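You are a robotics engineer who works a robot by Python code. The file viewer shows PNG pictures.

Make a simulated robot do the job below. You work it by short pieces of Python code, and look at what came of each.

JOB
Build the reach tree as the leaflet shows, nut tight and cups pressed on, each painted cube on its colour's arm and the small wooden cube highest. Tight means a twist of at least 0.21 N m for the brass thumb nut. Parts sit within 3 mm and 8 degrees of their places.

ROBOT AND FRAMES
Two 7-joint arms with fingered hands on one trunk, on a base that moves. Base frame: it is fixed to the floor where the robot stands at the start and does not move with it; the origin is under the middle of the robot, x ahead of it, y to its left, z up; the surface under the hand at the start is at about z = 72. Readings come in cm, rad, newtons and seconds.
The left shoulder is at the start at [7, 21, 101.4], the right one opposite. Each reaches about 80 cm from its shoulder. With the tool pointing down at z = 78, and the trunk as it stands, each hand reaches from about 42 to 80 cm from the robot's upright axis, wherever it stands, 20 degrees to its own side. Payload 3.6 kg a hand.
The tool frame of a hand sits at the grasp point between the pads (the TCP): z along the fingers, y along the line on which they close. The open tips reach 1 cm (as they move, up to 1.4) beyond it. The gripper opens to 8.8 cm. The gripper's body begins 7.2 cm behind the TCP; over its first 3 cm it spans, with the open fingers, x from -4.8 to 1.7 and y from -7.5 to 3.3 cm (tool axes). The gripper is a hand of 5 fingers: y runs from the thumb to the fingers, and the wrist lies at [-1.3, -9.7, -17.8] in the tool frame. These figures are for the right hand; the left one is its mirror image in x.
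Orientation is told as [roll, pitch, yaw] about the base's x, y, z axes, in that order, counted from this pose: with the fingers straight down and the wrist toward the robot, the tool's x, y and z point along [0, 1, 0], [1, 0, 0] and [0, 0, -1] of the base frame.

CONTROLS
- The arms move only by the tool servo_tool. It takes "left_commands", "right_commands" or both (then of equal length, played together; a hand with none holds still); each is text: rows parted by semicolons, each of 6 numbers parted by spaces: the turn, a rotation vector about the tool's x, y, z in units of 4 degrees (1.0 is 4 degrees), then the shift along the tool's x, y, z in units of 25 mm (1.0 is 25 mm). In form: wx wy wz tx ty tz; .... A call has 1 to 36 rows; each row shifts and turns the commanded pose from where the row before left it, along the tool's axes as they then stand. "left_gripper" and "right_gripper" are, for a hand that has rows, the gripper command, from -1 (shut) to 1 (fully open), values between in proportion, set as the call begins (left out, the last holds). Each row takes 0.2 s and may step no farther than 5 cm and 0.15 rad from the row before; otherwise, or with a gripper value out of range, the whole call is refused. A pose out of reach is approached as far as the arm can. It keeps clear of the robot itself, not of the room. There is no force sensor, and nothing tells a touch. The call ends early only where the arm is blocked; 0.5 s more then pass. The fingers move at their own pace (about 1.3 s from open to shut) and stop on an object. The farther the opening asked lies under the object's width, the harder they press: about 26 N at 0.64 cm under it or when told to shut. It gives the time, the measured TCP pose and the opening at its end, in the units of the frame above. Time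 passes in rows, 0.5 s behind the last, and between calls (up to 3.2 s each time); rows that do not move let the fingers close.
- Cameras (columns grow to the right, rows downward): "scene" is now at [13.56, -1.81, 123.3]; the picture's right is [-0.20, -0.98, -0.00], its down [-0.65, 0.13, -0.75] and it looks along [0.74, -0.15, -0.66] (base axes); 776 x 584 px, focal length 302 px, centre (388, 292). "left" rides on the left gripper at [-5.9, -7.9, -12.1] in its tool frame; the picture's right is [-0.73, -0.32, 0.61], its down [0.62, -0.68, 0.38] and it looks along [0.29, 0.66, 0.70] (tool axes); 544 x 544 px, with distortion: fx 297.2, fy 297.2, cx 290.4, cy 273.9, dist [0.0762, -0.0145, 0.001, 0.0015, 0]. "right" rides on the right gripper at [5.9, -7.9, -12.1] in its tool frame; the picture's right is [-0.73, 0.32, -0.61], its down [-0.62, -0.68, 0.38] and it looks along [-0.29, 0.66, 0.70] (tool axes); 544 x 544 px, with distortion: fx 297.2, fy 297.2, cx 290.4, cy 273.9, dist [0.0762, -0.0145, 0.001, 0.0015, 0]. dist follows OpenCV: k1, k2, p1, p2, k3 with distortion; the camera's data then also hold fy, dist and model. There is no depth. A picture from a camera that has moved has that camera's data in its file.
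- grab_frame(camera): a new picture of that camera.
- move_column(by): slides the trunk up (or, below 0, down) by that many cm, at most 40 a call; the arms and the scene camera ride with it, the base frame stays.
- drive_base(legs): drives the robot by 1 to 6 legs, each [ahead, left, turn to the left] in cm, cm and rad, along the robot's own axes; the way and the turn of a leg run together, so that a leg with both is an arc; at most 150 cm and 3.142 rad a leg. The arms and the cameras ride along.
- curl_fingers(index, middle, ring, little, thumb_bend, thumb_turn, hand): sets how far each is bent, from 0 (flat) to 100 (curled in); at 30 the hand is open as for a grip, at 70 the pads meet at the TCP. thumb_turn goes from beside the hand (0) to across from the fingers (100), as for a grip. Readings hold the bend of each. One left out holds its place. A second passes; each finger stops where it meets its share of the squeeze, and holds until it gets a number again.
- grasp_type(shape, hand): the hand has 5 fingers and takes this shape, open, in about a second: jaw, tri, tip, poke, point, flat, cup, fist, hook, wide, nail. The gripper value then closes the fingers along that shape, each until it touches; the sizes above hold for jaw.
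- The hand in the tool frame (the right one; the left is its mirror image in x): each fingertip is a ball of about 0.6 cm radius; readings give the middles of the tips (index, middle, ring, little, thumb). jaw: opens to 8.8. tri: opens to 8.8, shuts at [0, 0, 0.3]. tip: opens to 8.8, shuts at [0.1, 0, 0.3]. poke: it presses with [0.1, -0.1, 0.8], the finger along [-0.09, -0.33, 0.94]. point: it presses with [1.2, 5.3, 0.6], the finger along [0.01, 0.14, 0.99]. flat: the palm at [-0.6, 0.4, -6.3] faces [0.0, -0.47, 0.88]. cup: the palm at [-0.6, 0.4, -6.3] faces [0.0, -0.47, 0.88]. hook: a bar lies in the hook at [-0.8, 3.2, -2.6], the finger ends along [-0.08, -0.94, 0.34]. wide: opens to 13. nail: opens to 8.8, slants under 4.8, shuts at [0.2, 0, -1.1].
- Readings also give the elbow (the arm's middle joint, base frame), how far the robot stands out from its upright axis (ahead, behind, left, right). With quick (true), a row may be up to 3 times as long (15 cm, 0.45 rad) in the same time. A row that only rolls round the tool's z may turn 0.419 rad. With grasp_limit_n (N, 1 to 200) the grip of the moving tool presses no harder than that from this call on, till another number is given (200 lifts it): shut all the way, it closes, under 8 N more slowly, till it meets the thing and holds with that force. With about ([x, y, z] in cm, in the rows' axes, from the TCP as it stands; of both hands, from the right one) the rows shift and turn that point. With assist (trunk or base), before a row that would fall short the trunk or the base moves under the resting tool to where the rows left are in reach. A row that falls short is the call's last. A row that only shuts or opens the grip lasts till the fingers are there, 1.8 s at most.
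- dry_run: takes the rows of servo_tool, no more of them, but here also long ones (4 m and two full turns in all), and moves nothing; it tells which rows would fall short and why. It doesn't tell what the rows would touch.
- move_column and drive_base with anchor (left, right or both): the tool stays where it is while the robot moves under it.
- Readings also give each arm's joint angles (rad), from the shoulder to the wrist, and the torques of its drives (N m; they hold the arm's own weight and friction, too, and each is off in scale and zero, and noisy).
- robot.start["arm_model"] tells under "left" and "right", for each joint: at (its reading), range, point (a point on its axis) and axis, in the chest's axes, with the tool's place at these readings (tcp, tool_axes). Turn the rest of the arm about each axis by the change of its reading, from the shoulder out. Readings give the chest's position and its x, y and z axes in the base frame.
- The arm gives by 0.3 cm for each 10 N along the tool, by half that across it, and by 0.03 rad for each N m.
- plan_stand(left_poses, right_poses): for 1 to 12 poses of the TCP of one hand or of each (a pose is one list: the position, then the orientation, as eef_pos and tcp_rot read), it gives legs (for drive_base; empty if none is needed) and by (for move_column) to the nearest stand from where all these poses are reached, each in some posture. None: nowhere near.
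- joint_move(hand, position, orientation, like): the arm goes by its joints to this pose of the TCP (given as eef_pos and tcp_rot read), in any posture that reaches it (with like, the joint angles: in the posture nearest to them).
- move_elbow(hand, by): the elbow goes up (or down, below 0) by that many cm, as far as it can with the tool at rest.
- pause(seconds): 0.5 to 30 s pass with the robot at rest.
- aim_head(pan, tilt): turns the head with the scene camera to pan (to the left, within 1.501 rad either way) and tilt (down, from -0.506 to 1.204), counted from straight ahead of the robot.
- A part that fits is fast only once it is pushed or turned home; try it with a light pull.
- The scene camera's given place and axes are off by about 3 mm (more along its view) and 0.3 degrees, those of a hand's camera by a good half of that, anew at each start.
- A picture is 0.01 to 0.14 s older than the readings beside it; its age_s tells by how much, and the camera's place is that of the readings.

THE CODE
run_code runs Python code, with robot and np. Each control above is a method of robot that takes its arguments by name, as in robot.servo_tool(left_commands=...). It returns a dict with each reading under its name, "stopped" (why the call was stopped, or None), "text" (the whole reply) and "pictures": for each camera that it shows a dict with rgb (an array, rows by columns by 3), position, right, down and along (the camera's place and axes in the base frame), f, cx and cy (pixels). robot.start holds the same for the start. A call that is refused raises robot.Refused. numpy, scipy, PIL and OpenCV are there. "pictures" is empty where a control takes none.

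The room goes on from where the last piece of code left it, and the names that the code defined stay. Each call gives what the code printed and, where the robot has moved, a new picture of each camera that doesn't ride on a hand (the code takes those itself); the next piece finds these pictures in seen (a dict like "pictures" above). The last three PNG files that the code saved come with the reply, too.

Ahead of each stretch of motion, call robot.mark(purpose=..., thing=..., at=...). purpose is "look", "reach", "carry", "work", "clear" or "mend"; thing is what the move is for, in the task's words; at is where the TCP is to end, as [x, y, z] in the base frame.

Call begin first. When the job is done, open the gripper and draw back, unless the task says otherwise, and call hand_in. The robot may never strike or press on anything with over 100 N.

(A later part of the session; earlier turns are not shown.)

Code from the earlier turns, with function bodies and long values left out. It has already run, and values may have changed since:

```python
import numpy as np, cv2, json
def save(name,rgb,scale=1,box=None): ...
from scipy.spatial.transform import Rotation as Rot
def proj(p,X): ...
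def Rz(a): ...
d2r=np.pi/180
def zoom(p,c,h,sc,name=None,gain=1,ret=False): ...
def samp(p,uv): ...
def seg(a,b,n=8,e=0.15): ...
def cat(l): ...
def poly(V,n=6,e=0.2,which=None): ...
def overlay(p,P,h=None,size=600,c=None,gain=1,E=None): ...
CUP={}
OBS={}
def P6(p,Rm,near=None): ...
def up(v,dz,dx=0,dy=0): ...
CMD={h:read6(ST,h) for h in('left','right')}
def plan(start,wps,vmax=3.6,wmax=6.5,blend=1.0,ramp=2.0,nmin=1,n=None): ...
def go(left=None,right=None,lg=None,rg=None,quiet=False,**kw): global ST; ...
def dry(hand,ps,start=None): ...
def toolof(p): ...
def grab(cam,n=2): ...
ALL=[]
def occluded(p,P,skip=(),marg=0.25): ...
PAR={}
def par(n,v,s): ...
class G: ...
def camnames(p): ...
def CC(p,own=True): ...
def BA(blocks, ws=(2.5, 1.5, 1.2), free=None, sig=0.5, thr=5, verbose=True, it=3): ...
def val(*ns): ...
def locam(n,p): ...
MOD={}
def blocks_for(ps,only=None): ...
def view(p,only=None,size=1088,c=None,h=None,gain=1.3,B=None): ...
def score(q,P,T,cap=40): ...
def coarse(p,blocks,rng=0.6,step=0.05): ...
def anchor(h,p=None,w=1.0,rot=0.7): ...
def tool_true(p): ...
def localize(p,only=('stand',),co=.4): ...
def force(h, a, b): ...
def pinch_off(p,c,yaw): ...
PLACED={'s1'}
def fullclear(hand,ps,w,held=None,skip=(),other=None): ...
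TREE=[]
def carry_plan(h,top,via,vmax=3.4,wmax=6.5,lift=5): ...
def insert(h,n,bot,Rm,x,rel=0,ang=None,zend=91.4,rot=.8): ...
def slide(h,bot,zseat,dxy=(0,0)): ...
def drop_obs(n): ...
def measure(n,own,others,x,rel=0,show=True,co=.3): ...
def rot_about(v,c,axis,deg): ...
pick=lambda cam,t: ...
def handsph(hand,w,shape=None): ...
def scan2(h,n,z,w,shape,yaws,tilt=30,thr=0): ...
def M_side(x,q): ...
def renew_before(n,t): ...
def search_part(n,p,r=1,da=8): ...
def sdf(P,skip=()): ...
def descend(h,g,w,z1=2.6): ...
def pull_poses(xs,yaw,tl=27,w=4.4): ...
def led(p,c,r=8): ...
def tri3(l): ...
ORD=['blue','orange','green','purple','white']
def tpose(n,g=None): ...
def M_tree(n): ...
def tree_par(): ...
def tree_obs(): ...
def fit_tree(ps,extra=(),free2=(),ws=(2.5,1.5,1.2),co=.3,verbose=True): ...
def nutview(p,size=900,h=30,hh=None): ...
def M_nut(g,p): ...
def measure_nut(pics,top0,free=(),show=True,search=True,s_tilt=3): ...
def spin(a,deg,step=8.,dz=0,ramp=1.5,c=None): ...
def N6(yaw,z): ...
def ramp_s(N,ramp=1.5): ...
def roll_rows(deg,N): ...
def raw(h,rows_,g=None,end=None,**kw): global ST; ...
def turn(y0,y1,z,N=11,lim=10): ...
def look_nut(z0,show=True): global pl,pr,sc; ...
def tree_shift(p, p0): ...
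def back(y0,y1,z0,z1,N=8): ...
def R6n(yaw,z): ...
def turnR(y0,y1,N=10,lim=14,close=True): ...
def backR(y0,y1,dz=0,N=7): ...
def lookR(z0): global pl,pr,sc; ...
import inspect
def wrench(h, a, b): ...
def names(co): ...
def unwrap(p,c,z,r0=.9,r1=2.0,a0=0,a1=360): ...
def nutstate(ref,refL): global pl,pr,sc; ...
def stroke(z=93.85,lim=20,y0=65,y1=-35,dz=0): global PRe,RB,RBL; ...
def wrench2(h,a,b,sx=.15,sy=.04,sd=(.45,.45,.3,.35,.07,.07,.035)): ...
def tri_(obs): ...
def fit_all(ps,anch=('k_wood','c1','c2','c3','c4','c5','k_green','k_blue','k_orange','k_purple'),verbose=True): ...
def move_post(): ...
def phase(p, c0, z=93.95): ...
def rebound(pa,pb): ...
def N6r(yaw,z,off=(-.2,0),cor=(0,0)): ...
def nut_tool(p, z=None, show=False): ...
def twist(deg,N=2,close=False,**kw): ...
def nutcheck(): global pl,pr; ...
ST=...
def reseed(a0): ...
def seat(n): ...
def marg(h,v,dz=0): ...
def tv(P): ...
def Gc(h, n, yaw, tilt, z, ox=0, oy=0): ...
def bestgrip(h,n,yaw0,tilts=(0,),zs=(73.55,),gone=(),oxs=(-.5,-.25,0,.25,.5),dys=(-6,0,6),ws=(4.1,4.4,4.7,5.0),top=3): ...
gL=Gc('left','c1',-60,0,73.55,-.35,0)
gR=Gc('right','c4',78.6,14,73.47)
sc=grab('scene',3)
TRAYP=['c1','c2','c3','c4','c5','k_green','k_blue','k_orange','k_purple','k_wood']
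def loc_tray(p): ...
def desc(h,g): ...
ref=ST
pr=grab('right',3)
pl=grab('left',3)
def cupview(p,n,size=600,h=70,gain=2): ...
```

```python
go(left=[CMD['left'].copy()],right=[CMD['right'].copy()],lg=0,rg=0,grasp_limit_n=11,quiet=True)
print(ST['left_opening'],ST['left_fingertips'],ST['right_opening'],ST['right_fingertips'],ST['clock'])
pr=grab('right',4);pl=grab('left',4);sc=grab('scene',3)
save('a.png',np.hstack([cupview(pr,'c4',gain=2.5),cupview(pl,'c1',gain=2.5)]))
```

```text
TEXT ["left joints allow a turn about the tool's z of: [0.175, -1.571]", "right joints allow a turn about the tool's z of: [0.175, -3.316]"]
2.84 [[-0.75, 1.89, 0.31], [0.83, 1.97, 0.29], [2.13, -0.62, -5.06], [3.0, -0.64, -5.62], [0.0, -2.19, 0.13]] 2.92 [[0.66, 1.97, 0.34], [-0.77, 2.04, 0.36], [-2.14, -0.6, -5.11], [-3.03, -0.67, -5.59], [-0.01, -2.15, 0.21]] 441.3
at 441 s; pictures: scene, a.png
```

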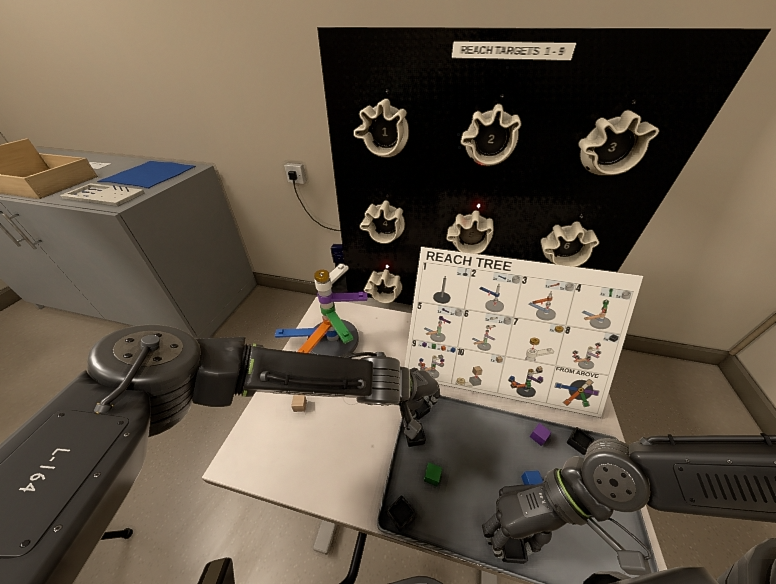

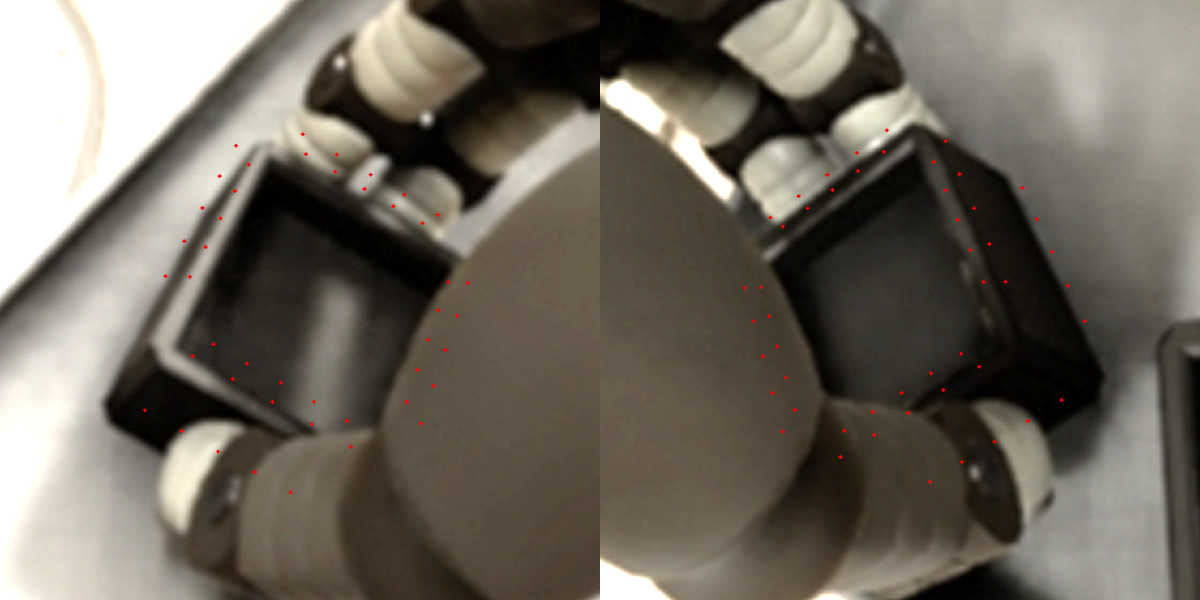

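```python
def UN(h):return ['U'+h[0]+k for k in 'xyzpqa']
def upose(h,g=None):
    v=(g or (lambda *k:val(*k)))(*UN(h));return np.array(v[:3]),Rot.from_rotvec([v[3]*d2r,v[4]*d2r,0]).as_matrix()@Rz(v[5]*d2r)
def cup_edges(c,Rm,cl,a,hh,inner=None,n=9):
    sq=lambda a,z:[c+Rm@np.array([sx*a/2,sy*a/2,z]) for sx,sy in((1,-1),(1,1),(-1,1),(-1,-1))]
    d=(cl[0],cl[1],-cl[0],-cl[1]);vis=[u-a/2>.12*abs(cl[2]) for u in d];e=[]
    if cl[2]>hh+1:
        e.append(poly(sq(a-.04,hh-.02),n))
        if inner:e.append(poly(sq(inner,hh),n))
    else:e.append(poly(sq(a,hh-.03),n,which=[i for i in range(4) if vis[i]] or [0]))
    w=[i for i in range(4) if vis[i]]
    if w:e.append(poly(sq(a-.02,.02),n,which=w))
    B_,T_=sq(a-.09,.15),sq(a-.09,hh-.15);fr=[u>a/2 for u in d]
    for i in range(4):
        if fr[i]!=fr[i-1] and (vis[i] or vis[i-1]):e.append(seg(B_[i],T_[i],5))
    return cat(e)
HELD={}
def M_hand(h):
    def m(g,p):
        c,Rm=upose(h,g);v=[PAR[k][1] for k in UN(h)];cl=Rz(v[5]*d2r).T@(p['position']-np.array(v[:3]))
        if HELD[h]['kind']=='cup':return cup_edges(c,Rm,cl,g('ca'),g('ch'),g('ci'))
        return cup_edges(c,Rm,cl,g('ka'),g('ka'))
    return m
MH={h:M_hand(h) for h in('left','right')}
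def set_upose(h,c,Rm,sd):
    z=Rm[:,2];rv=np.cross([0,0,1.],z);R0_=Rot.from_rotvec(rv).as_matrix().T@Rm
    for k,v,s in zip(UN(h),[*c,rv[0]/d2r,rv[1]/d2r,np.degrees(np.arctan2(R0_[1,0],R0_[0,0]))],sd):par(k,v,s)
_occ0=occluded if 'occ_wrapped' not in globals() else _occ0
occ_wrapped=True
def occluded(p,P,skip=(),marg=0.25):return _occ0(p,P,skip,0.02 if any(s.startswith('held') for s in skip) else marg)
def usearch(h,pics,r=.3,dz=0,da=6):
    c,Rm=upose(h);PT_=[]
    for p in pics:
        P_,T_=MH[h](G(),p);k=~occluded(CC(p),P_,('held'+h,));PT_.append((CC(p),P_[k],T_[k]))
    s=np.arange(-r,r+.01,.06);b=max((sum(score(q,(P_-c)@Rz(a*d2r).T+c+[u,v,w],T_@Rz(a*d2r).T) for q,P_,T_ in PT_),u,v,w,a) for u in s for v in s for w in np.arange(-dz,dz+.01,.1) for a in np.arange(-da,da+.1,2))
    for k,u in zip(UN(h)[:3]+UN(h)[5:],b[1:]):PAR[k][0]+=u
    return np.round(b[1:],2)
def store_inhand(h,p):
    t,Rt=tool_true(p);c,Rm=upose(h);HELD[h]['c']=Rt.T@(c-t);HELD[h]['R']=Rt.T@Rm
def grip_fit(h,n,p,p0,kind='cup'):
    # p0: picture before closing (same pose), p: after
    HELD[h]=dict(kind=kind,n=n);OBS.pop(n,None);PLACED.add(n);p['obs']=dict(OBS)
    for a,b in zip(camnames(p)[1],camnames(p0)[1]):PAR[a][0]=PAR[b][0]
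    ow=camnames(p)[1];bl=blocks_for([p],[m for m in TRAYP if m in OBS])
    yaw=CMD[h][5];a=val(n+'a')[0];a=yaw+((a-yaw+45)%90-45)*.5
    set_upose(h,np.r_[val(n+'x',n+'y'),val('zt' if n=='k_wood' else 'zf')],Rz(a*d2r),[.4,.4,.02,1,1,5])
    print(h,'search',usearch(h,[p],.42));BA([(p,MH[h],('held'+h,))],ws=(2,1.5,1.2),free=lambda k:k in UN(h),thr=3,verbose=True)
    store_inhand(h,p);print(' in tool',HELD[h]['c'].round(2),'pose',val(*UN(h)).round(2),'hand yaw',P6(*tool_true(p),near=yaw)[5].round(1))
    return view(p,size=600,c=proj(CC(p),upose(h)[0]+[0,0,1]),h=65,gain=2.5)
p0L,p0R=[[p for p in ALL if p['cam']==c and p.get('st') and abs(p['st']['clock']-439.4)<.05][-1] for c in('left','right')]
# relocate the right hand's picture from before the closing on the cup's own edges
set_upose('right',np.r_[val('c4x','c4y'),val('zf')],Rz((val('c4a')[0]+90)*d2r),[.001]*6);HELD['right']=dict(kind='cup')
ow=camnames(p0R)[1]
for k in ow:PAR[k][0]=0
bl=[(p0R,MH['right'],('heldright','c4'))]+blocks_for([p0R],['c3','k_blue','k_wood','k_green']);coarse(p0R,bl,.3);BA(bl,ws=(2,1.5,1.2),free=lambda k:k in ow,thr=3);print(P6(*tool_true(p0R)).round(2))
i0=view(p0R,size=600,c=(280,325),h=65,gain=2.5)
i1=grip_fit('right','c4',pr,p0R);i2=grip_fit('left','c1',pl,p0L)
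save('a.png',np.hstack([i1,i2]));save('b.png',i0)
```

```text
BA n 100 sd 0.62
[ 47.74 -19.72  73.59  14.11  -0.35  78.71]
right search [ 0.   -0.12  0.    0.  ]
BA n 37 sd 0.607
 in tool [-0.16 -0.23  1.27] pose [ 47.55 -19.88  72.36   0.47  -0.1   77.77] hand yaw 78.7
left search [0.   0.06 0.   0.  ]
BA n 49 sd 0.187
 in tool [ 0.34 -0.04  1.48] pose [ 71.79 -10.76  72.36  -1.29   0.88 -62.65] hand yaw -59.8
at 441 s; pictures: a.png, b.png
```

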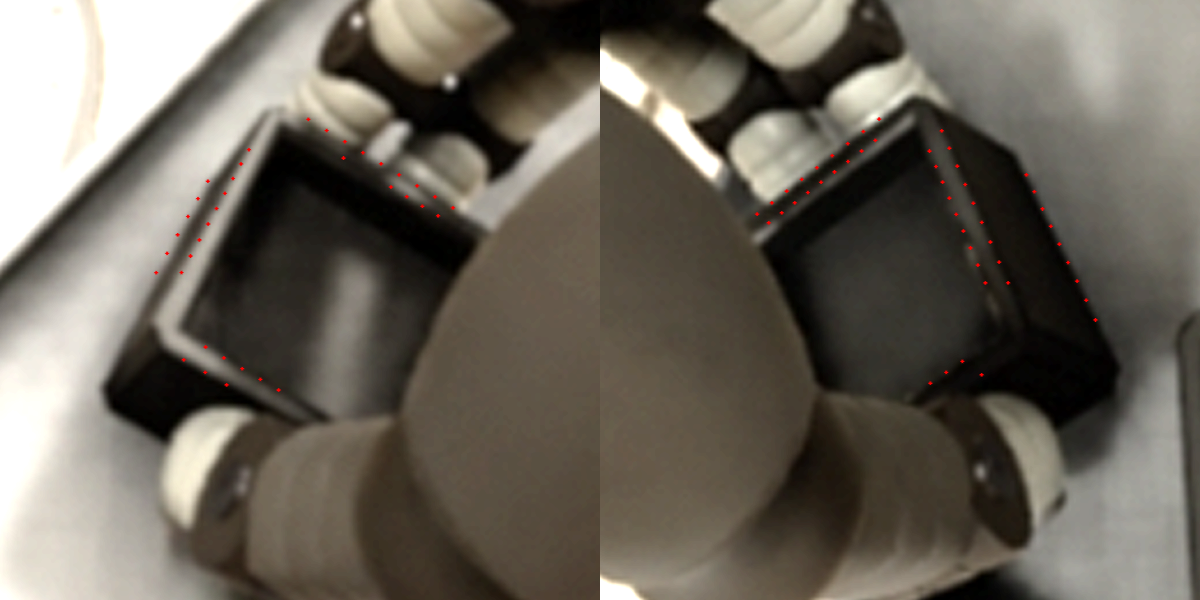

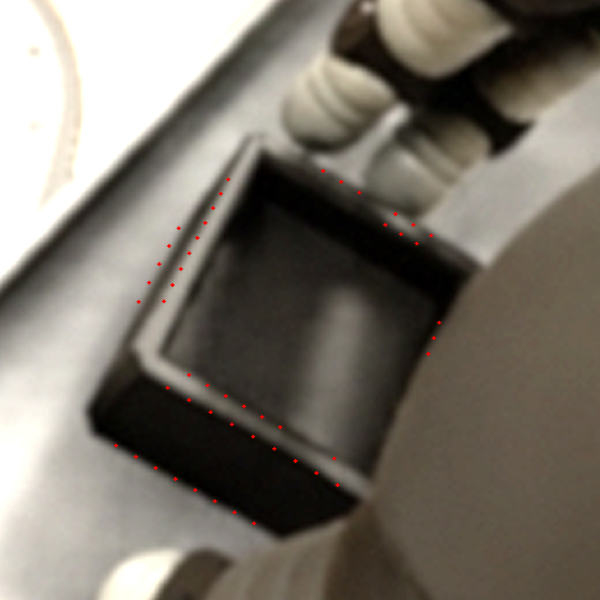

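```python
save('a.png',np.hstack([zoom(p0R,(272,330),52,6.5,gain=2.5)[0],zoom(pr,(272,330),52,6.5,gain=2.5)[0]]))
```

```text
at 441 s; pictures: a.png
```

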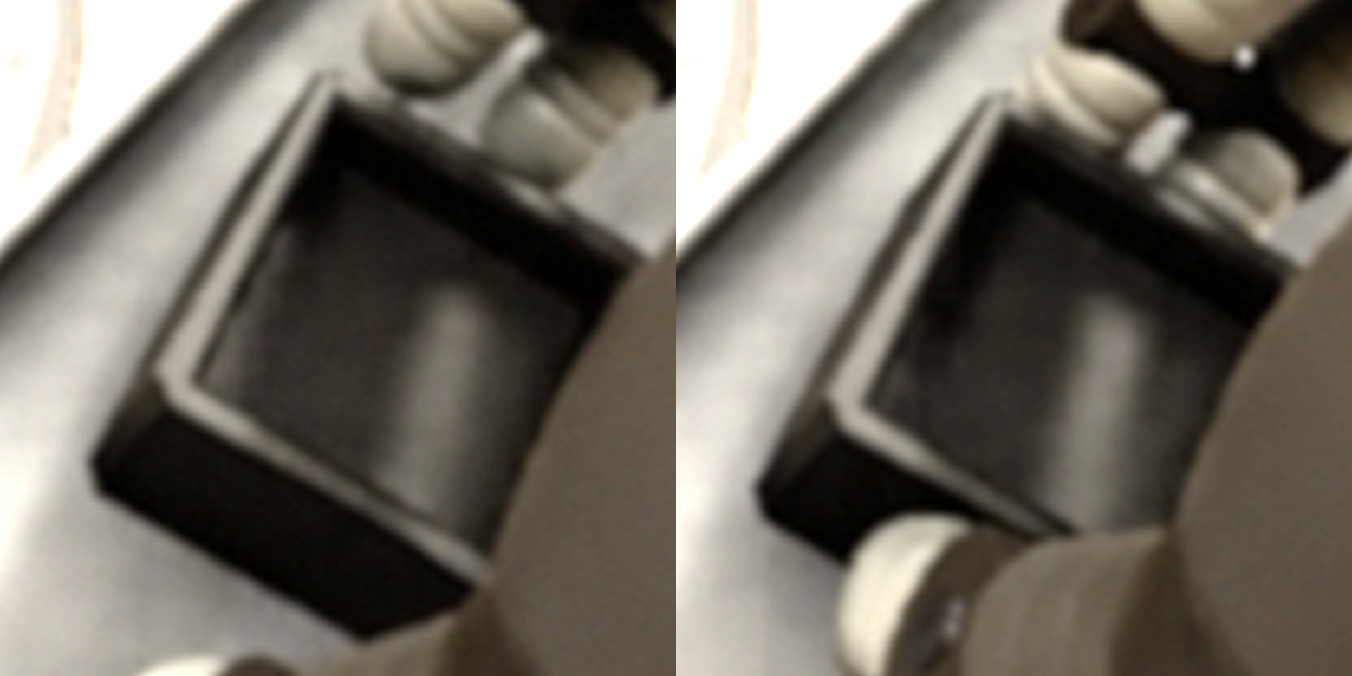

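```python
def findedges(p,P,T,w,thr=4,mask=None):
    uv=proj(p,P);sg=np.linalg.norm(T,axis=1)>1.5;d=proj(p,P+0.01*T)-uv;d/=np.linalg.norm(d,axis=1,keepdims=True)+1e-12
    nrm=np.stack([-d[:,1],d[:,0]],1);s=np.arange(-w-.5,w+.51,0.25)
    I=sum(samp(p,uv[:,None]+s[None,:,None]*nrm[:,None]+k*d[:,None]) for k in(-.7,0,.7))/3
    dI=I[:,4:]-I[:,:-4];g=np.linalg.norm(dI,axis=2);g[sg]*=(dI[sg].sum(2)>0);sc=s[2:-2]
    loc=np.zeros_like(g,bool);loc[:,1:-1]=(g[:,1:-1]>=g[:,:-2])&(g[:,1:-1]>=g[:,2:])
    k=np.argmax(g*loc*np.exp(-.5*(sc/w)**2),1);i=np.arange(len(k));ok=loc[i,k]&(g[i,k]>thr)
    k=np.clip(k,1,len(sc)-2);off=np.zeros(len(k))
    for j in i:
        lo,hi=max(k[j]-3,0),min(k[j]+4,len(sc));ww=np.maximum(g[j,lo:hi]-0.75*g[j,k[j]],0);off[j]=(ww*sc[lo:hi]).sum()/(ww.sum()+1e-9)
    H,W=p['rgb'].shape[:2];ok&=(uv[:,0]>2)&(uv[:,0]<W-3)&(uv[:,1]>2)&(uv[:,1]<H-3)
    m=p.get('mask') if mask is None else mask
    if m is not None: ok&=~m[np.clip(uv[:,1].round().astype(int),0,H-1),np.clip(uv[:,0].round().astype(int),0,W-1)]
    return uv+off[:,None]*nrm,nrm,ok
def score(q,P,T,cap=40):
    uv=proj(q,P);sg=np.linalg.norm(T,axis=1)>1.5;d=proj(q,P+0.01*T)-uv;d/=np.linalg.norm(d,axis=1,keepdims=True)+1e-12;n=np.stack([-d[:,1],d[:,0]],1)
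    H,W=q['rgb'].shape[:2];ok=(uv[:,0]>2)&(uv[:,0]<W-3)&(uv[:,1]>2)&(uv[:,1]<H-3)
    dI=samp(q,uv+n)-samp(q,uv-n);g=np.linalg.norm(dI,axis=1)*(~sg|(dI.sum(1)>0))
    return (np.sqrt(np.minimum(g,cap*3))*ok).sum()
par('cc',.08,.03);par('cv',.15,.04);par('ca',3.4,.03);par('ci',2.89,.03);par('ch',1.8,.03)
def cup_edges2(c,Rm,cl,g,n=9,signed=True,kind='cup'):
    a,hh,ch,cv=g('ca','ch','cc','cv') if kind=='cup' else (*g('ka','ka'),.04,.05)
    e=[];A_=3.4 if kind=='cup' else 2.44;H_=1.8 if kind=='cup' else 2.44
    def add(p0,p1,N,m=n,sgn=signed,ee=.12):
        p0=np.array(p0,float);p1=np.array(p1,float);P_,T_=seg(c+Rm@p0,c+Rm@p1,m,ee)
        if sgn:T_=T_*2*(1 if np.cross((p0+p1)/2-cl,p1-p0)@N>0 else -1)
        e.append((P_,T_))
    fr=[]
    for i in range(4):
        u=Rz(i*np.pi/2)@[1,0,0];t=Rz(i*np.pi/2)@[0,1,0];z=np.array([0,0,1.]);d=cl@u-A_/2;fr.append(d>0);L_=a/2-cv
        if d>0:
            o=(a/2*u+ch*z) if cl[2]>d else ((a/2-ch)*u)
            if cl[2]<0:o=(a/2-ch)*u+hh*z if d>-cl[2] else a/2*u+(hh-ch)*z
            add(o-L_*t,o+L_*t,u-z if cl[2]>0 else u+z)
            if kind!='cup' and d>.2*cl[2]:o=(a/2-ch/2)*u+(hh-ch/2)*z;add(o-L_*t,o+L_*t,u,sgn=False)
            elif cl[2]<H_+.5 and cl[2]>0:o=(a/2-ch)*u+hh*z;add(o-L_*t,o+L_*t,z)
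        elif cl[2]>H_+.5:
            o=(a/2*u+(hh-ch)*z) if cl[2]-H_>-d else ((a/2-ch)*u+hh*z);add(o-L_*t,o+L_*t,u+z)
        if kind=='cup' and cl[2]>H_+.22*np.hypot(cl[0],cl[1]):o=g('ci')/2*u+hh*z;add(o-1.4*t,o+1.4*t,u)
    for i in range(4):
        j=(i+1)%4
        if fr[i]!=fr[j]:
            u=Rz(i*np.pi/2)@[1,0,0];t=Rz(i*np.pi/2)@[0,1,0];k=(u+t)/2**.5;front=(cl@k-(A_-.15)/2**.5)>0
            o=a/2*u+(a/2-cv)*t if front!=fr[i] else (a/2-cv)*u+a/2*t
            add(o+[0,0,.1],o+[0,0,hh-.1],t if fr[i] else u,5)
    return cat(e)
def M_hand(h):
    def m(g,p):
        c,Rm=upose(h,g);v=[PAR[k][1] for k in UN(h)];cl=Rz(v[5]*d2r).T@(p['position']-np.array(v[:3]))
        return cup_edges2(c,Rm,cl,g,signed=HELD[h]['kind']=='cup',kind=HELD[h]['kind'])
    return m
MH={h:M_hand(h) for h in('left','right')}
def M_cup2(n):return lambda g,p:cup_edges2(np.array(g(n+'x',n+'y','zf')),Rz(g(n+'a')*d2r),locam(n,p),g)
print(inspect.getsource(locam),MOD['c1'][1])
for n in CUP:MOD[n]=(M_cup2(n),MOD[n][1])
preP=[[p for p in ALL if p['cam']==c and p.get('st') and abs(p['st']['clock']-437.6)<.05][-1] for c in('left','right')]
ps=preP+[p0L,p0R]
for k in camnames(p0R)[1]:PAR[k][0]=0
ow=sum((camnames(p)[1] for p in ps),[])
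BA(blocks_for(ps,TRAYP),ws=(2.5,2,1.5,1.2),free=lambda k:k in ow+['cc','cv','ca','ci','ch','c1x','c1y','c1a','c4x','c4y','c4a','c2x','c2y','c2a'],thr=3)
print(val('ca','ci','ch','cc','cv').round(3),[round(BA.se[k],3) for k in('ca','ci','ch','cc','cv')],val('c1x','c1y','c1a','c4x','c4y','c4a','c2x','c2y','c2a').round(2))
for p in ps:print(P6(*tool_true(p)).round(2),val(*camnames(p)[1]).round(2))
save('a.png',np.hstack([view(p0R,size=650,c=(272,330),h=55,gain=2.5),view(p0L,size=650,c=(350,345),h=100,gain=2.5)]))
```

```text
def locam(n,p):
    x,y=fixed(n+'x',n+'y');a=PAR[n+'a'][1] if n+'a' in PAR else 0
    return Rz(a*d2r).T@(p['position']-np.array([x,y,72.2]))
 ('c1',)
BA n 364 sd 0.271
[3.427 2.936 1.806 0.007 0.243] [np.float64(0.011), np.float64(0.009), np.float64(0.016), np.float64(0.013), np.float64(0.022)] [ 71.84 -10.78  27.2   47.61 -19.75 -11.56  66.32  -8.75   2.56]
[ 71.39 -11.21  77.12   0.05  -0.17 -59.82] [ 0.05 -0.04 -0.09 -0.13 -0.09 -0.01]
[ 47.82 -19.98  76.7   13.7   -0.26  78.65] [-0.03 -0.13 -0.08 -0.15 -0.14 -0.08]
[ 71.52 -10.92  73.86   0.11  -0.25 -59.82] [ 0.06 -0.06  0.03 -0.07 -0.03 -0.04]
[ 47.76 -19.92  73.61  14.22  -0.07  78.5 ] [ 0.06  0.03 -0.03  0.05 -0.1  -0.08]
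at 441 s; pictures: a.png
```

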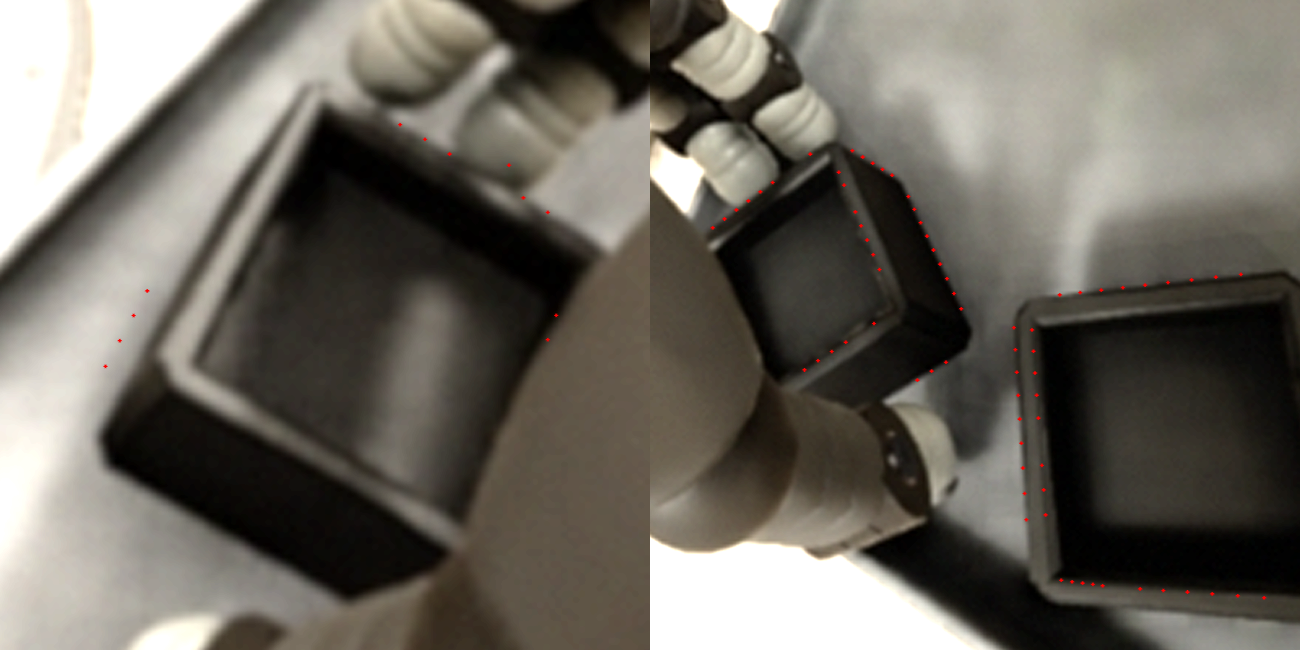

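```python
for k,v in zip(('ca','ci','ch','cc','cv'),(3.4,2.9,1.8,.05,.18)):par(k,v,.03)
print(coarse(p0R,blocks_for([p0R],TRAYP),.5))
BA(blocks_for(ps,TRAYP),ws=(2.5,2,1.5,1.2),free=lambda k:k in ow+['cc','cv','ca','ci','ch','c1x','c1y','c1a','c4x','c4y','c4a','c2x','c2y','c2a'],thr=3)
print(val('ca','ci','ch','cc','cv').round(3),val('c1x','c1y','c1a','c4x','c4y','c4a','c2x','c2y','c2a').round(2))
for p in ps:print(P6(*tool_true(p)).round(2),val(*camnames(p)[1]).round(2))
i0=np.hstack([view(p0R,size=600,c=(272,330),h=55,gain=2.5),view(preP[1],size=600,c=(258,345),h=55,gain=2.5)])
i1=grip_fit('right','c4',pr,p0R);i2=grip_fit('left','c1',pl,p0L)
save('a.png',np.hstack([i1,i2]));save('b.png',i0)
```

```text
(np.float64(-0.1), np.float64(-0.3))
BA n 435 sd 0.264
[ 3.411  2.965  1.804 -0.008  0.236] [ 71.83 -10.78  27.15  47.63 -19.74 -11.58  66.31  -8.75   2.51]
[ 71.39 -11.21  77.11   0.03  -0.18 -59.82] [ 0.05 -0.04 -0.08 -0.14 -0.1   0.  ]
[ 47.83 -19.97  76.72  13.72  -0.25  78.66] [-0.01 -0.13 -0.09 -0.15 -0.11 -0.09]
[ 71.52 -10.92  73.85   0.08  -0.24 -59.81] [ 0.05 -0.06  0.05 -0.07 -0.06 -0.02]
[ 47.6  -19.71  73.7   14.18  -0.28  78.64] [-0.04 -0.18 -0.01 -0.17 -0.15  0.03]
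right search [ 0.   -0.18  0.    0.  ]
BA n 44 sd 0.242
 in tool [-0.4  -0.22  1.32] pose [ 47.61 -19.91  72.36  -0.31   0.71  78.62] hand yaw 78.6
left search [-0.06  0.18  0.   -2.  ]
BA n 32 sd 0.196
 in tool [ 0.39 -0.11  1.48] pose [ 71.8  -10.64  72.37  -0.5    0.02 -62.04] hand yaw -59.8
at 441 s; pictures: a.png, b.png
```

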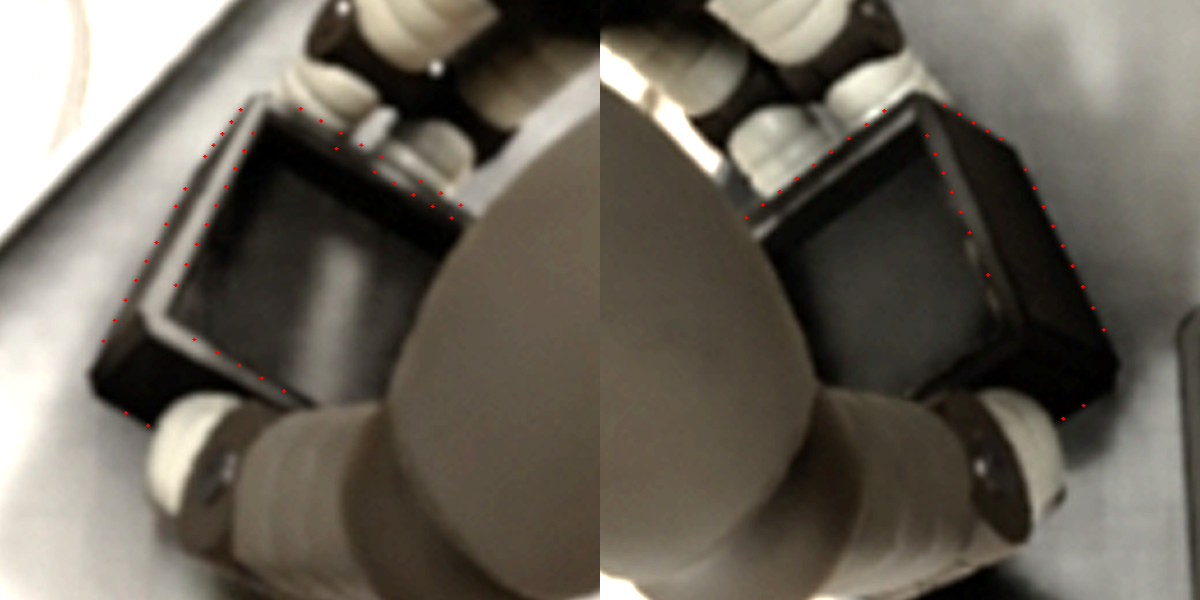

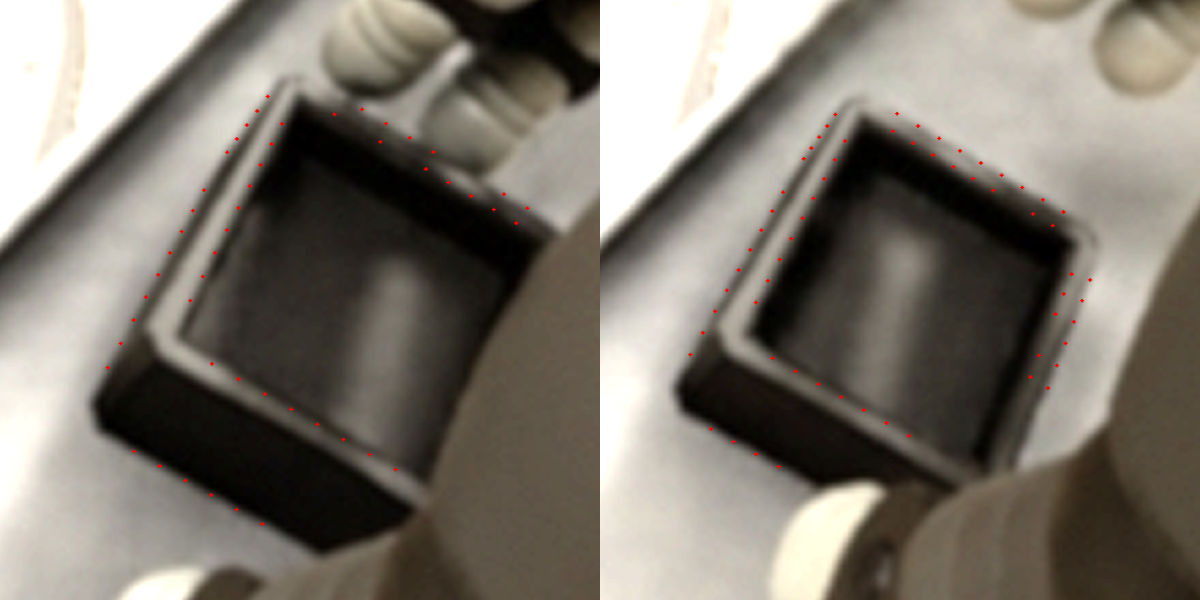

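```python
def hold_pose(h,c,yaw,Rm=None):
    Rc=Rz(yaw*d2r) if Rm is None else Rm;Rt=Rc@HELD[h]['R'].T;return P6(np.asarray(c)-Rt@HELD[h]['c'],Rt,yaw)
def armyaw(n,near):a=val(n+'A')[0];return near+((a-near+45)%90-45)
def heldsph(h):
    H_=HELD[h];a,z=(1.25,(.5,1.3)) if H_['kind']=='cup' else (.8,(.5,1.9))
    return np.array([[*(H_['c']+H_['R']@[x,y,zz]),.55] for x in(-a,0,a) for y in(-a,0,a) for zz in z])
tL=hold_pose('left',seat('blue')+[0,0,1.75],armyaw('blue',0));tR=hold_pose('right',seat('purple')+[0,0,1.75],armyaw('purple',0));print(tL.round(2),tR.round(2))
aL,aR=CMD['left'],CMD['right']
wL=[up(aL,3.6),np.r_[73,2,84,0,0,-48],np.r_[81,19,86.5,0,0,-22],up(tL,3.2,-3,1),up(tL,1.2),tL]
wR=[up(aR,2.6,.3,0),np.r_[58,-19,80.5,14,0,64],np.r_[74,-11,90,14,0,28],up(tR,3.2,-4,-1.5),up(tR,1.2),tR]
pL=plan(aL,wL,vmax=3.0,wmax=6,ramp=2.5,blend=.8);pR=plan(aR,wR,vmax=3.2,wmax=6.2,ramp=2.5,blend=.8)
print(len(pL),len(pR));N_=max(len(pL),len(pR));pL=plan(aL,wL,vmax=3.0,wmax=6,ramp=2.5,blend=.8,n=N_-2);pL+=[pL[-1]]*2;pR=plan(aR,wR,vmax=3.2,wmax=6.2,ramp=3,blend=.8,n=N_)
print(fullclear('left',pL[1:],2.9,heldsph('left'),other=pR[1:]),fullclear('right',pR[1:],2.9,heldsph('right'),other=pL[1:]))
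print(dry('left',pL+[up(tL,-2)]),dry('right',pR+[up(tR,-2)]));print(np.array(pL[:4]).round(1),np.array(pR[:4]).round(1))
```

```text
[94.47 19.4  79.29  0.33  0.19 -2.37] [92.87 -0.55 90.61 13.53 -0.73 -4.96]
21 21
[(1.05, 'blue_stud', 'held', 17), (1.6, 'rim2', 'held', 0), (1.69, 'blue_bar', 'held', 17), (1.79, 'c2', 'held', 0), (2.5, 'rim0', 'held', 0)] [(1.05, 'purple_stud', 'held', 19), (1.69, 'purple_bar', 'held', 19), (1.85, 'table', 'held', 0), (2.2, 'rim1', 'held', 0), (3.09, 'white_bar', 'index', 19)]
every row is in reach every row is in reach
[[ 71.6 -10.9  74.4   0.    0.  -59.9]
 [ 71.6 -10.5  76.1   0.    0.  -59.6]
 [ 71.8  -8.9  78.2   0.    0.  -58.1]
 [ 72.1  -6.2  79.8   0.    0.  -55.6]] [[ 47.8 -19.8  74.2  14.    0.   78.4]
 [ 48.5 -19.7  75.4  14.    0.   77.6]
 [ 50.2 -19.6  77.   14.    0.   75.3]
 [ 52.9 -19.4  78.4  14.    0.   71.4]]
at 441 s; pictures: scene
```

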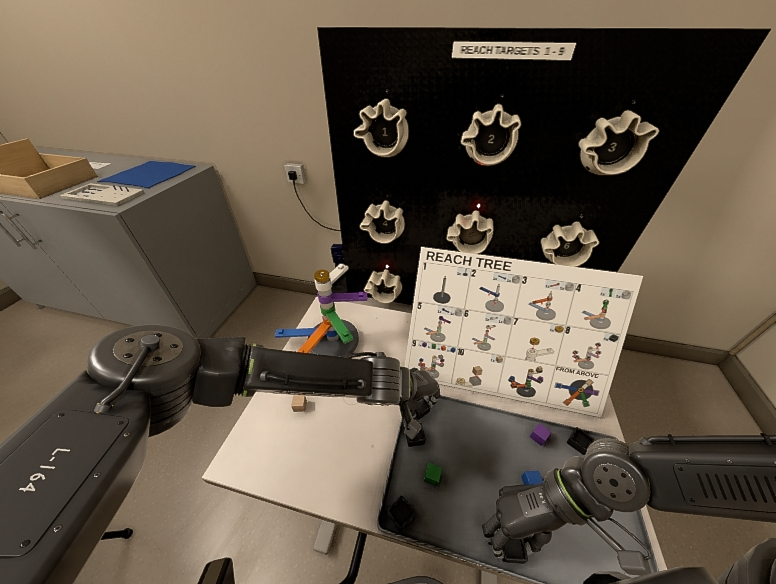

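```python
anchor('left',pl);anchor('right',pr)
robot.mark(purpose='carry',thing='cups',at=tR[:3].tolist())
go(left=pL,right=pR);print(ST['left_opening'],ST['right_opening'],ST['left_fingertips'],ST['right_fingertips'])
pr=grab('right',4);pl=grab('left',4);sc=grab('scene',4)
save('a.png',np.hstack([pr['rgb'],pl['rgb']]))
```

```text
anchor left [ 0.04  0.05 -0.02  0.08 -0.2   0.21]
anchor right [-0.03  0.07 -0.02  0.2  -0.2   0.05]
TEXT ["left joints allow a turn about the tool's z of: [0.349, -1.222]", "right joints allow a turn about the tool's z of: [1.222, -1.745]"]
left at [94.67 19.37 79.38  0.4   0.4  -2.52] err [ 0.2  -0.03  0.09  0.07  0.22 -0.15] open 2.81 
   q [1.485, 0.419, -1.941, 1.138, 1.112, -0.702, 0.948] elbow [61.48, 34.78, 108.64]
right at [92.98 -0.5  90.63 13.01 -0.57 -4.81] err [ 0.11  0.05  0.02 -0.52  0.16  0.14] open 2.84 
   q [1.562, 0.475, -1.696, 1.464, 0.979, -1.031, 1.422] elbow [65.51, -28.77, 111.44]
stopped None t 446.9 chest [28.15, 1.47, 112.04]
2.81 2.84 [[-0.75, 1.89, 0.31], [0.73, 1.97, 0.3], [2.12, -0.32, -5.51], [3.05, -0.47, -6.06], [0.0, -2.11, 0.17]] [[0.66, 1.97, 0.34], [-0.76, 1.93, 0.3], [-2.17, -0.36, -5.51], [-3.12, -0.43, -5.92], [0.07, -2.14, 0.14]]
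at 447 s; pictures: scene, a.png
```

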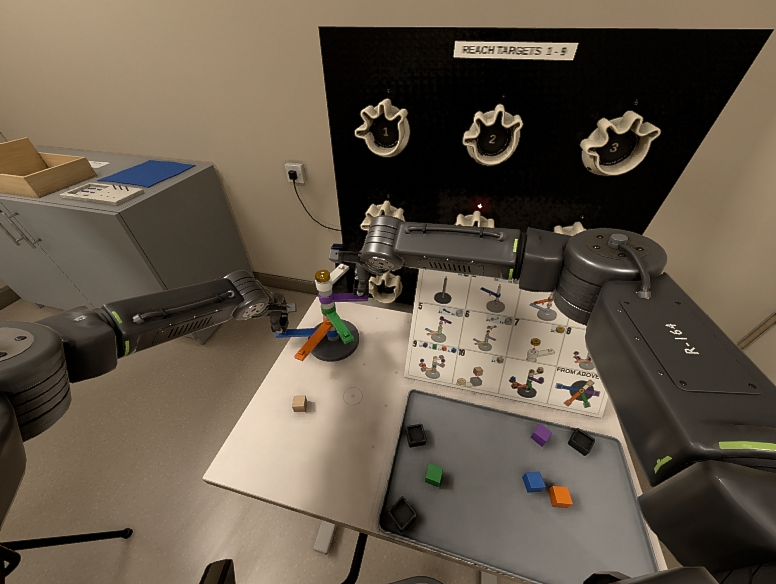

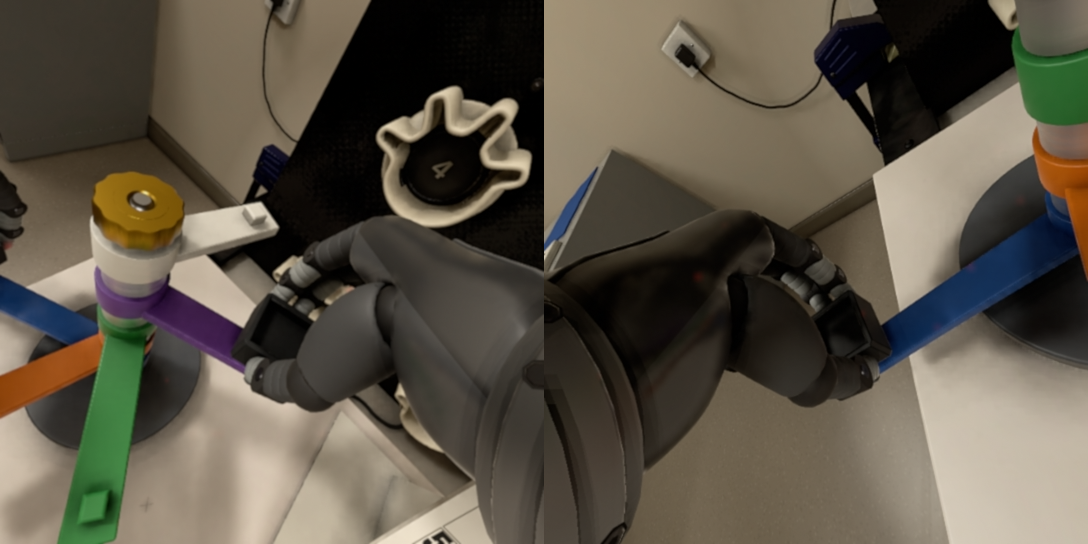

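```python
TP=[[p for p in ALL if p['cam']==c and p.get('st') and abs(p['st']['clock']-430.5)<.05][-1] for c in('left','right','scene')]
def prep(p):
    p['zlo']=99;p['hide_top']=True;p['obs']=dict(OBS)
def place_fit(pics,tg,old=(),free_tree=True,show=True,sp=.05,gain=2.2):
    # tg: {hand: arm}; pics: {cam: picture}
    for p in pics.values():
        prep(p)
        for h in tg:
            t,Rt=toolof(CC(pics[h],False)) if 0 else tool_true(pics[h]);c=t+Rt@HELD[h]['c'];Rm=Rt@HELD[h]['R'];s=(1.7,1.7,.9) if HELD[h]['kind']=='cup' else (1.22,)*3
            p['obs']['held'+h]=('b',c+Rm@[0,0,s[2]],Rm,np.array(s))
    anch=[n for n in TRAYP if n in OBS];ps=list(pics.values())
    for p in ps:
        bl=blocks_for([p],['stand']+TREE+FIX+(anch if p['cam']=='scene' else []));coarse(p,bl,.4);ow=camnames(p)[1];BA(bl,ws=(2,1.5),free=lambda k:k in ow,verbose=False)
    al=ps+list(old);ow=sum((camnames(p)[1] for p in al),[]);tn=[n+k for n in ORD for k in 'XYZAPQ']+['px','py'] if free_tree else []
    base=blocks_for(al,['stand']+TREE+FIX+anch)
    BA(base,ws=(1.5,1.2),free=lambda k:k in ow or k in tn,verbose=False);tree_obs()
    bl=[]
    for h in tg:
        t,Rt=tool_true(pics[h]);c0=t+Rt@HELD[h]['c'];set_upose(h,c0,Rt@HELD[h]['R'],[sp*2,sp*2,sp,2,2,2])
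        bl+=[(p,MH[h],('held'+h,)) for p in ps]
    un=sum((UN(h) for h in tg),[])
    BA(base+bl,ws=(2,1.5,1.2),free=lambda k:k in ow or k in un,thr=3);ims=[]
    for h,n in tg.items():
        c,Rm=upose(h);t,Rt=tool_true(pics[h]);old_=HELD[h]['c'].copy();store_inhand(h,pics[h]);a=val(n+'A')[0];d=Rz(a*d2r).T@(c-seat(n))
        print(h,n,'off (radial,tang,up)',d.round(2),'world',(c-seat(n)).round(2),'yaw',round((val(UN(h)[5])[0]-a+45)%90-45,1),'tilt',val(*UN(h)[3:5]).round(1),'inhand',HELD[h]['c'].round(2),'chg',(HELD[h]['c']-old_).round(2),'se',np.round([BA.se.get(k,9) for k in UN(h)],2),'\n    tool-cmd',(P6(t,Rt,CMD[h][5])-CMD[h]).round(2))
        if show:ims.append(np.hstack([view(pics[h],size=480,c=proj(CC(pics[h]),c+[0,0,.5]),h=75,gain=gain),view(pics['scene'],size=480,c=proj(CC(pics['scene']),c),h=20,gain=gain*.8)]))
    if show:save('a.png',np.vstack(ims))
FIX=[]
place_fit(dict(left=pl,right=pr,scene=sc),dict(left='blue',right='purple'),TP)
print(val('px','py').round(2),[(n,val(*[n+k for k in 'XYZAPQ']).round(2).tolist()) for n in ORD])
```

```text
BA n 1855 sd 0.264
left blue off (radial,tang,up) [-0.1  -0.16  1.8 ] world [ 0.15 -0.11  1.8 ] yaw 1.9 tilt [-0.2  0.9] inhand [ 0.37 -0.1   1.47] chg [-0.02  0.01 -0.01] se [0.03 0.02 0.04 0.56 0.57 0.6 ] 
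    tool-cmd [ 0.09 -0.12  0.11  0.06  0.17 -0.22]
right purple off (radial,tang,up) [-0.01  0.09  1.62] world [0.09 0.   1.62] yaw 0.4 tilt [3.  1.4] inhand [-0.36 -0.3   1.37] chg [ 0.04 -0.08  0.05] se [0.03 0.02 0.04 0.46 0.63 0.48] 
    tool-cmd [ 0.16 -0.08 -0.09 -0.5   0.04  0.09]
[93.34  7.31] [('blue', [0.0, 0.0, 75.46, 85.55, 0.11, 0.63]), ('orange', [0.03, -0.0, 79.2, 146.28, -0.14, -1.03]), ('green', [0.02, -0.01, 83.05, 204.16, 0.57, 0.85]), ('purple', [-0.0, 0.01, 86.81, 265.02, 0.27, -0.31]), ('white', [-0.05, 0.01, 90.61, 324.33, 2.45, -0.49])]
at 447 s; pictures: a.png
```

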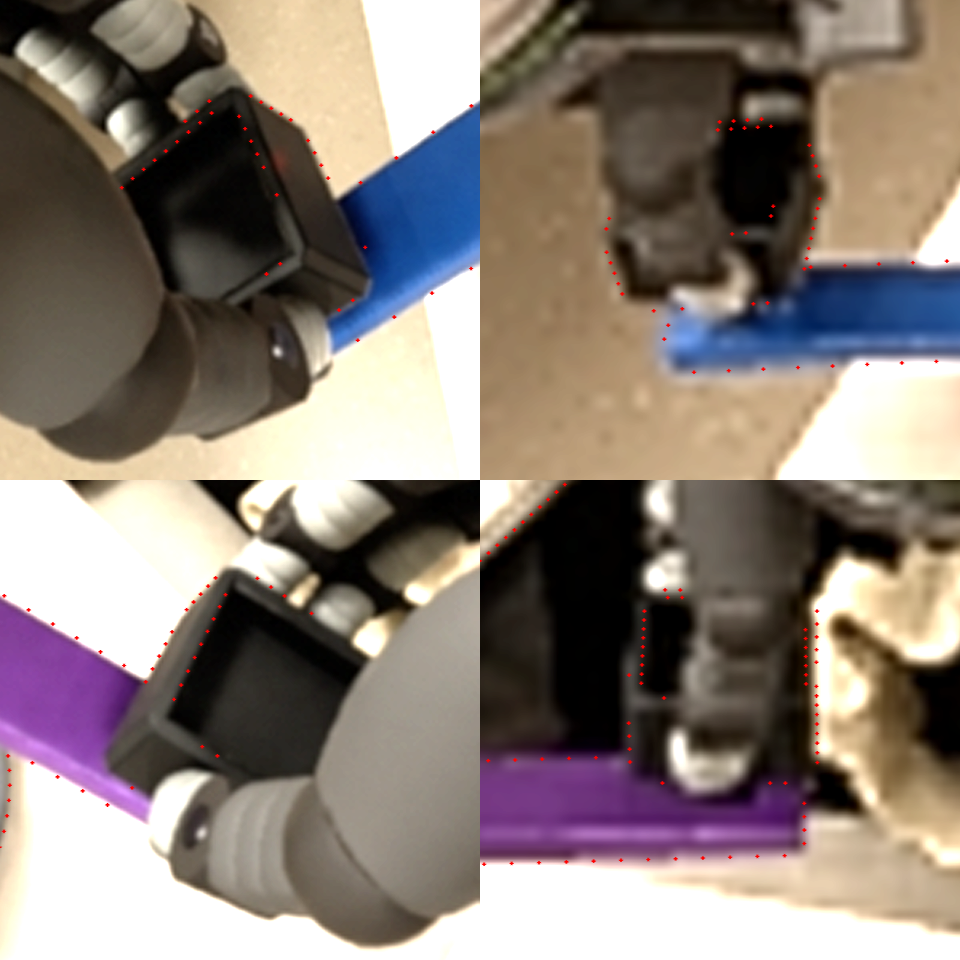

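```python
src_=inspect.getsource(findedges).replace("g[sg]*=(dI[sg].sum(2)>0)","V=I.max(2);g[sg]*=(V[sg][:,4:]>V[sg][:,:-4])")
exec(compile(src_,'code_fe','exec'))
H0={h:dict(HELD[h]) for h in HELD}
place_fit(dict(left=pl,right=pr,scene=sc),dict(left='blue',right='purple'),TP)
save('b.png',view(pr,size=900,c=(150,340),h=190,gain=1.1))
```

```text
BA n 1871 sd 0.268
left blue off (radial,tang,up) [-0.1  -0.14  1.82] world [ 0.14 -0.11  1.82] yaw 1.8 tilt [-0.1  1.1] inhand [ 0.38 -0.1   1.47] chg [ 0.   -0.01 -0.  ] se [0.03 0.02 0.04 0.55 0.58 0.6 ] 
    tool-cmd [ 0.09 -0.12  0.11  0.06  0.17 -0.2 ]
right purple off (radial,tang,up) [-0.03  0.08  1.59] world [0.09 0.02 1.59] yaw -0.2 tilt [3.7 1.8] inhand [-0.35 -0.31  1.4 ] chg [ 0.01 -0.01  0.03] se [0.03 0.01 0.04 0.38 0.58 0.4 ] 
    tool-cmd [ 0.16 -0.08 -0.09 -0.5   0.03  0.09]
at 447 s; pictures: a.png, b.png
```

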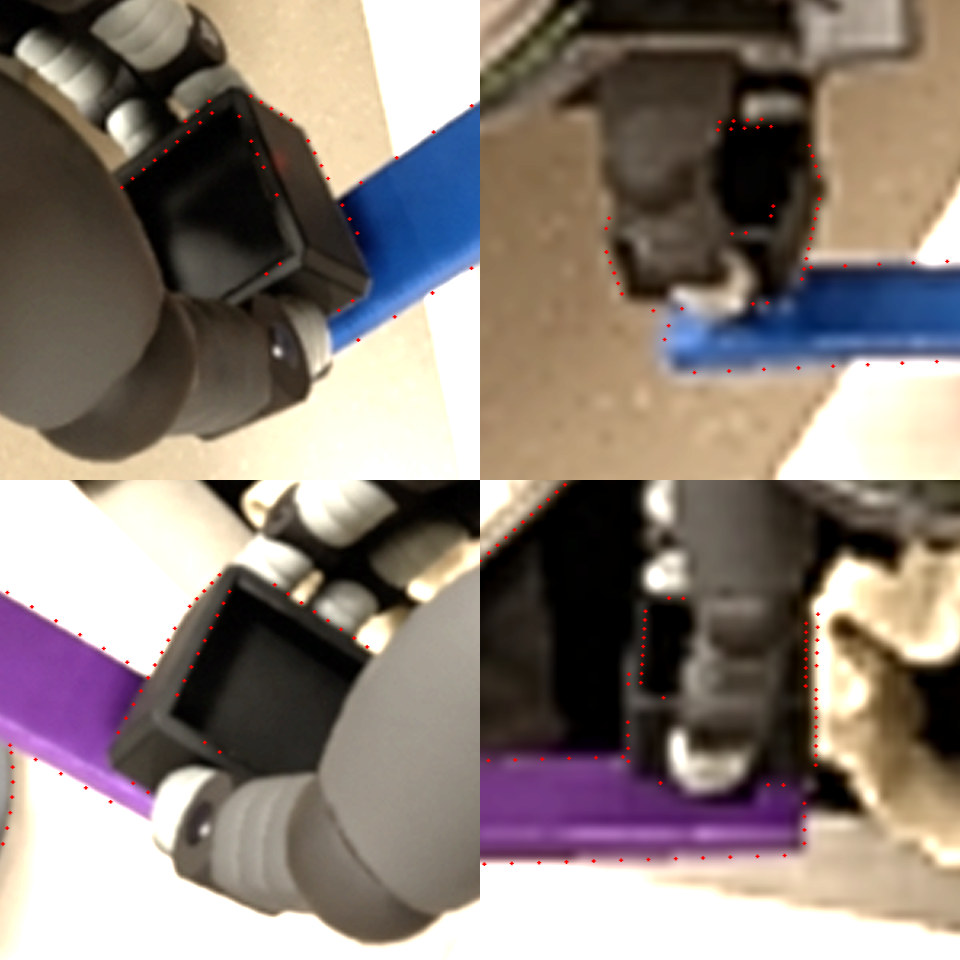

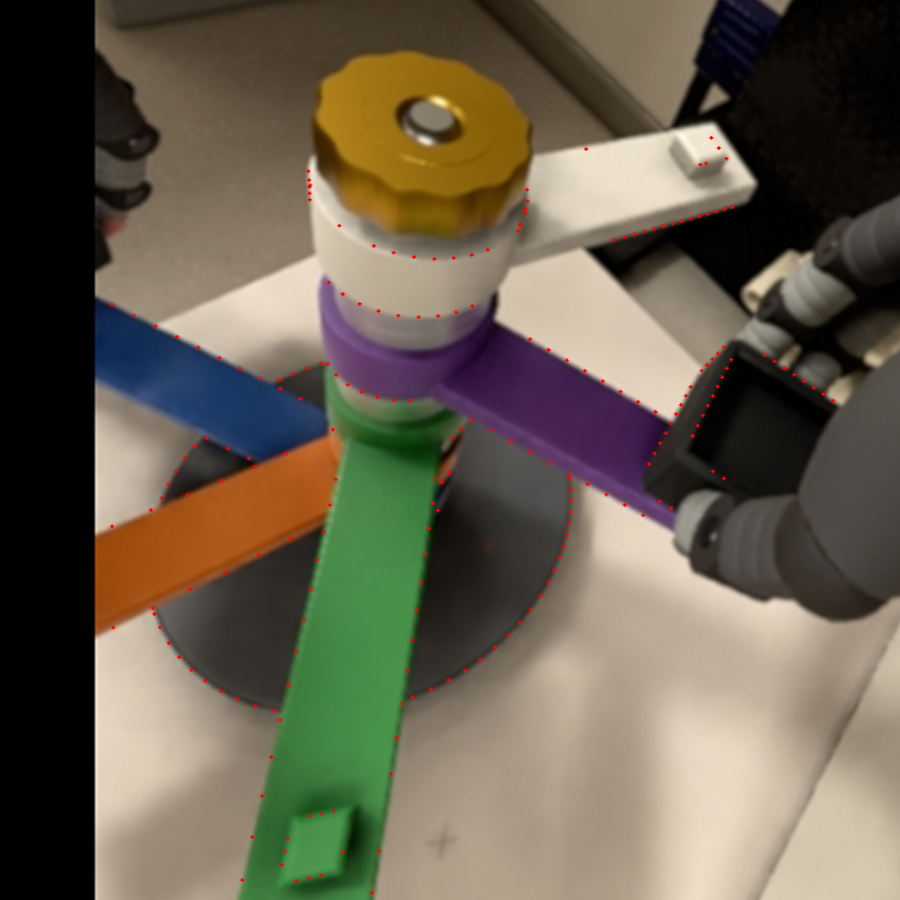

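```python
pk=[p for p in ALL if p['cam']=='right' and p.get('st') and abs(p['st']['clock']-441.3)<.05][-1]
A1=zoom(pk,(272,333),48,7,gain=3)[0].copy();A2_=zoom(pr,(272,333),48,7,gain=3)[0].copy()
for im in(A1,A2_):
    for u in range(0,672,56):cv2.line(im,(u,0),(u,671),(0,255,255),1);cv2.line(im,(0,u),(671,u),(0,255,255),1)
save('a.png',np.hstack([A1,A2_]))
```

```text
at 447 s; pictures: a.png
```

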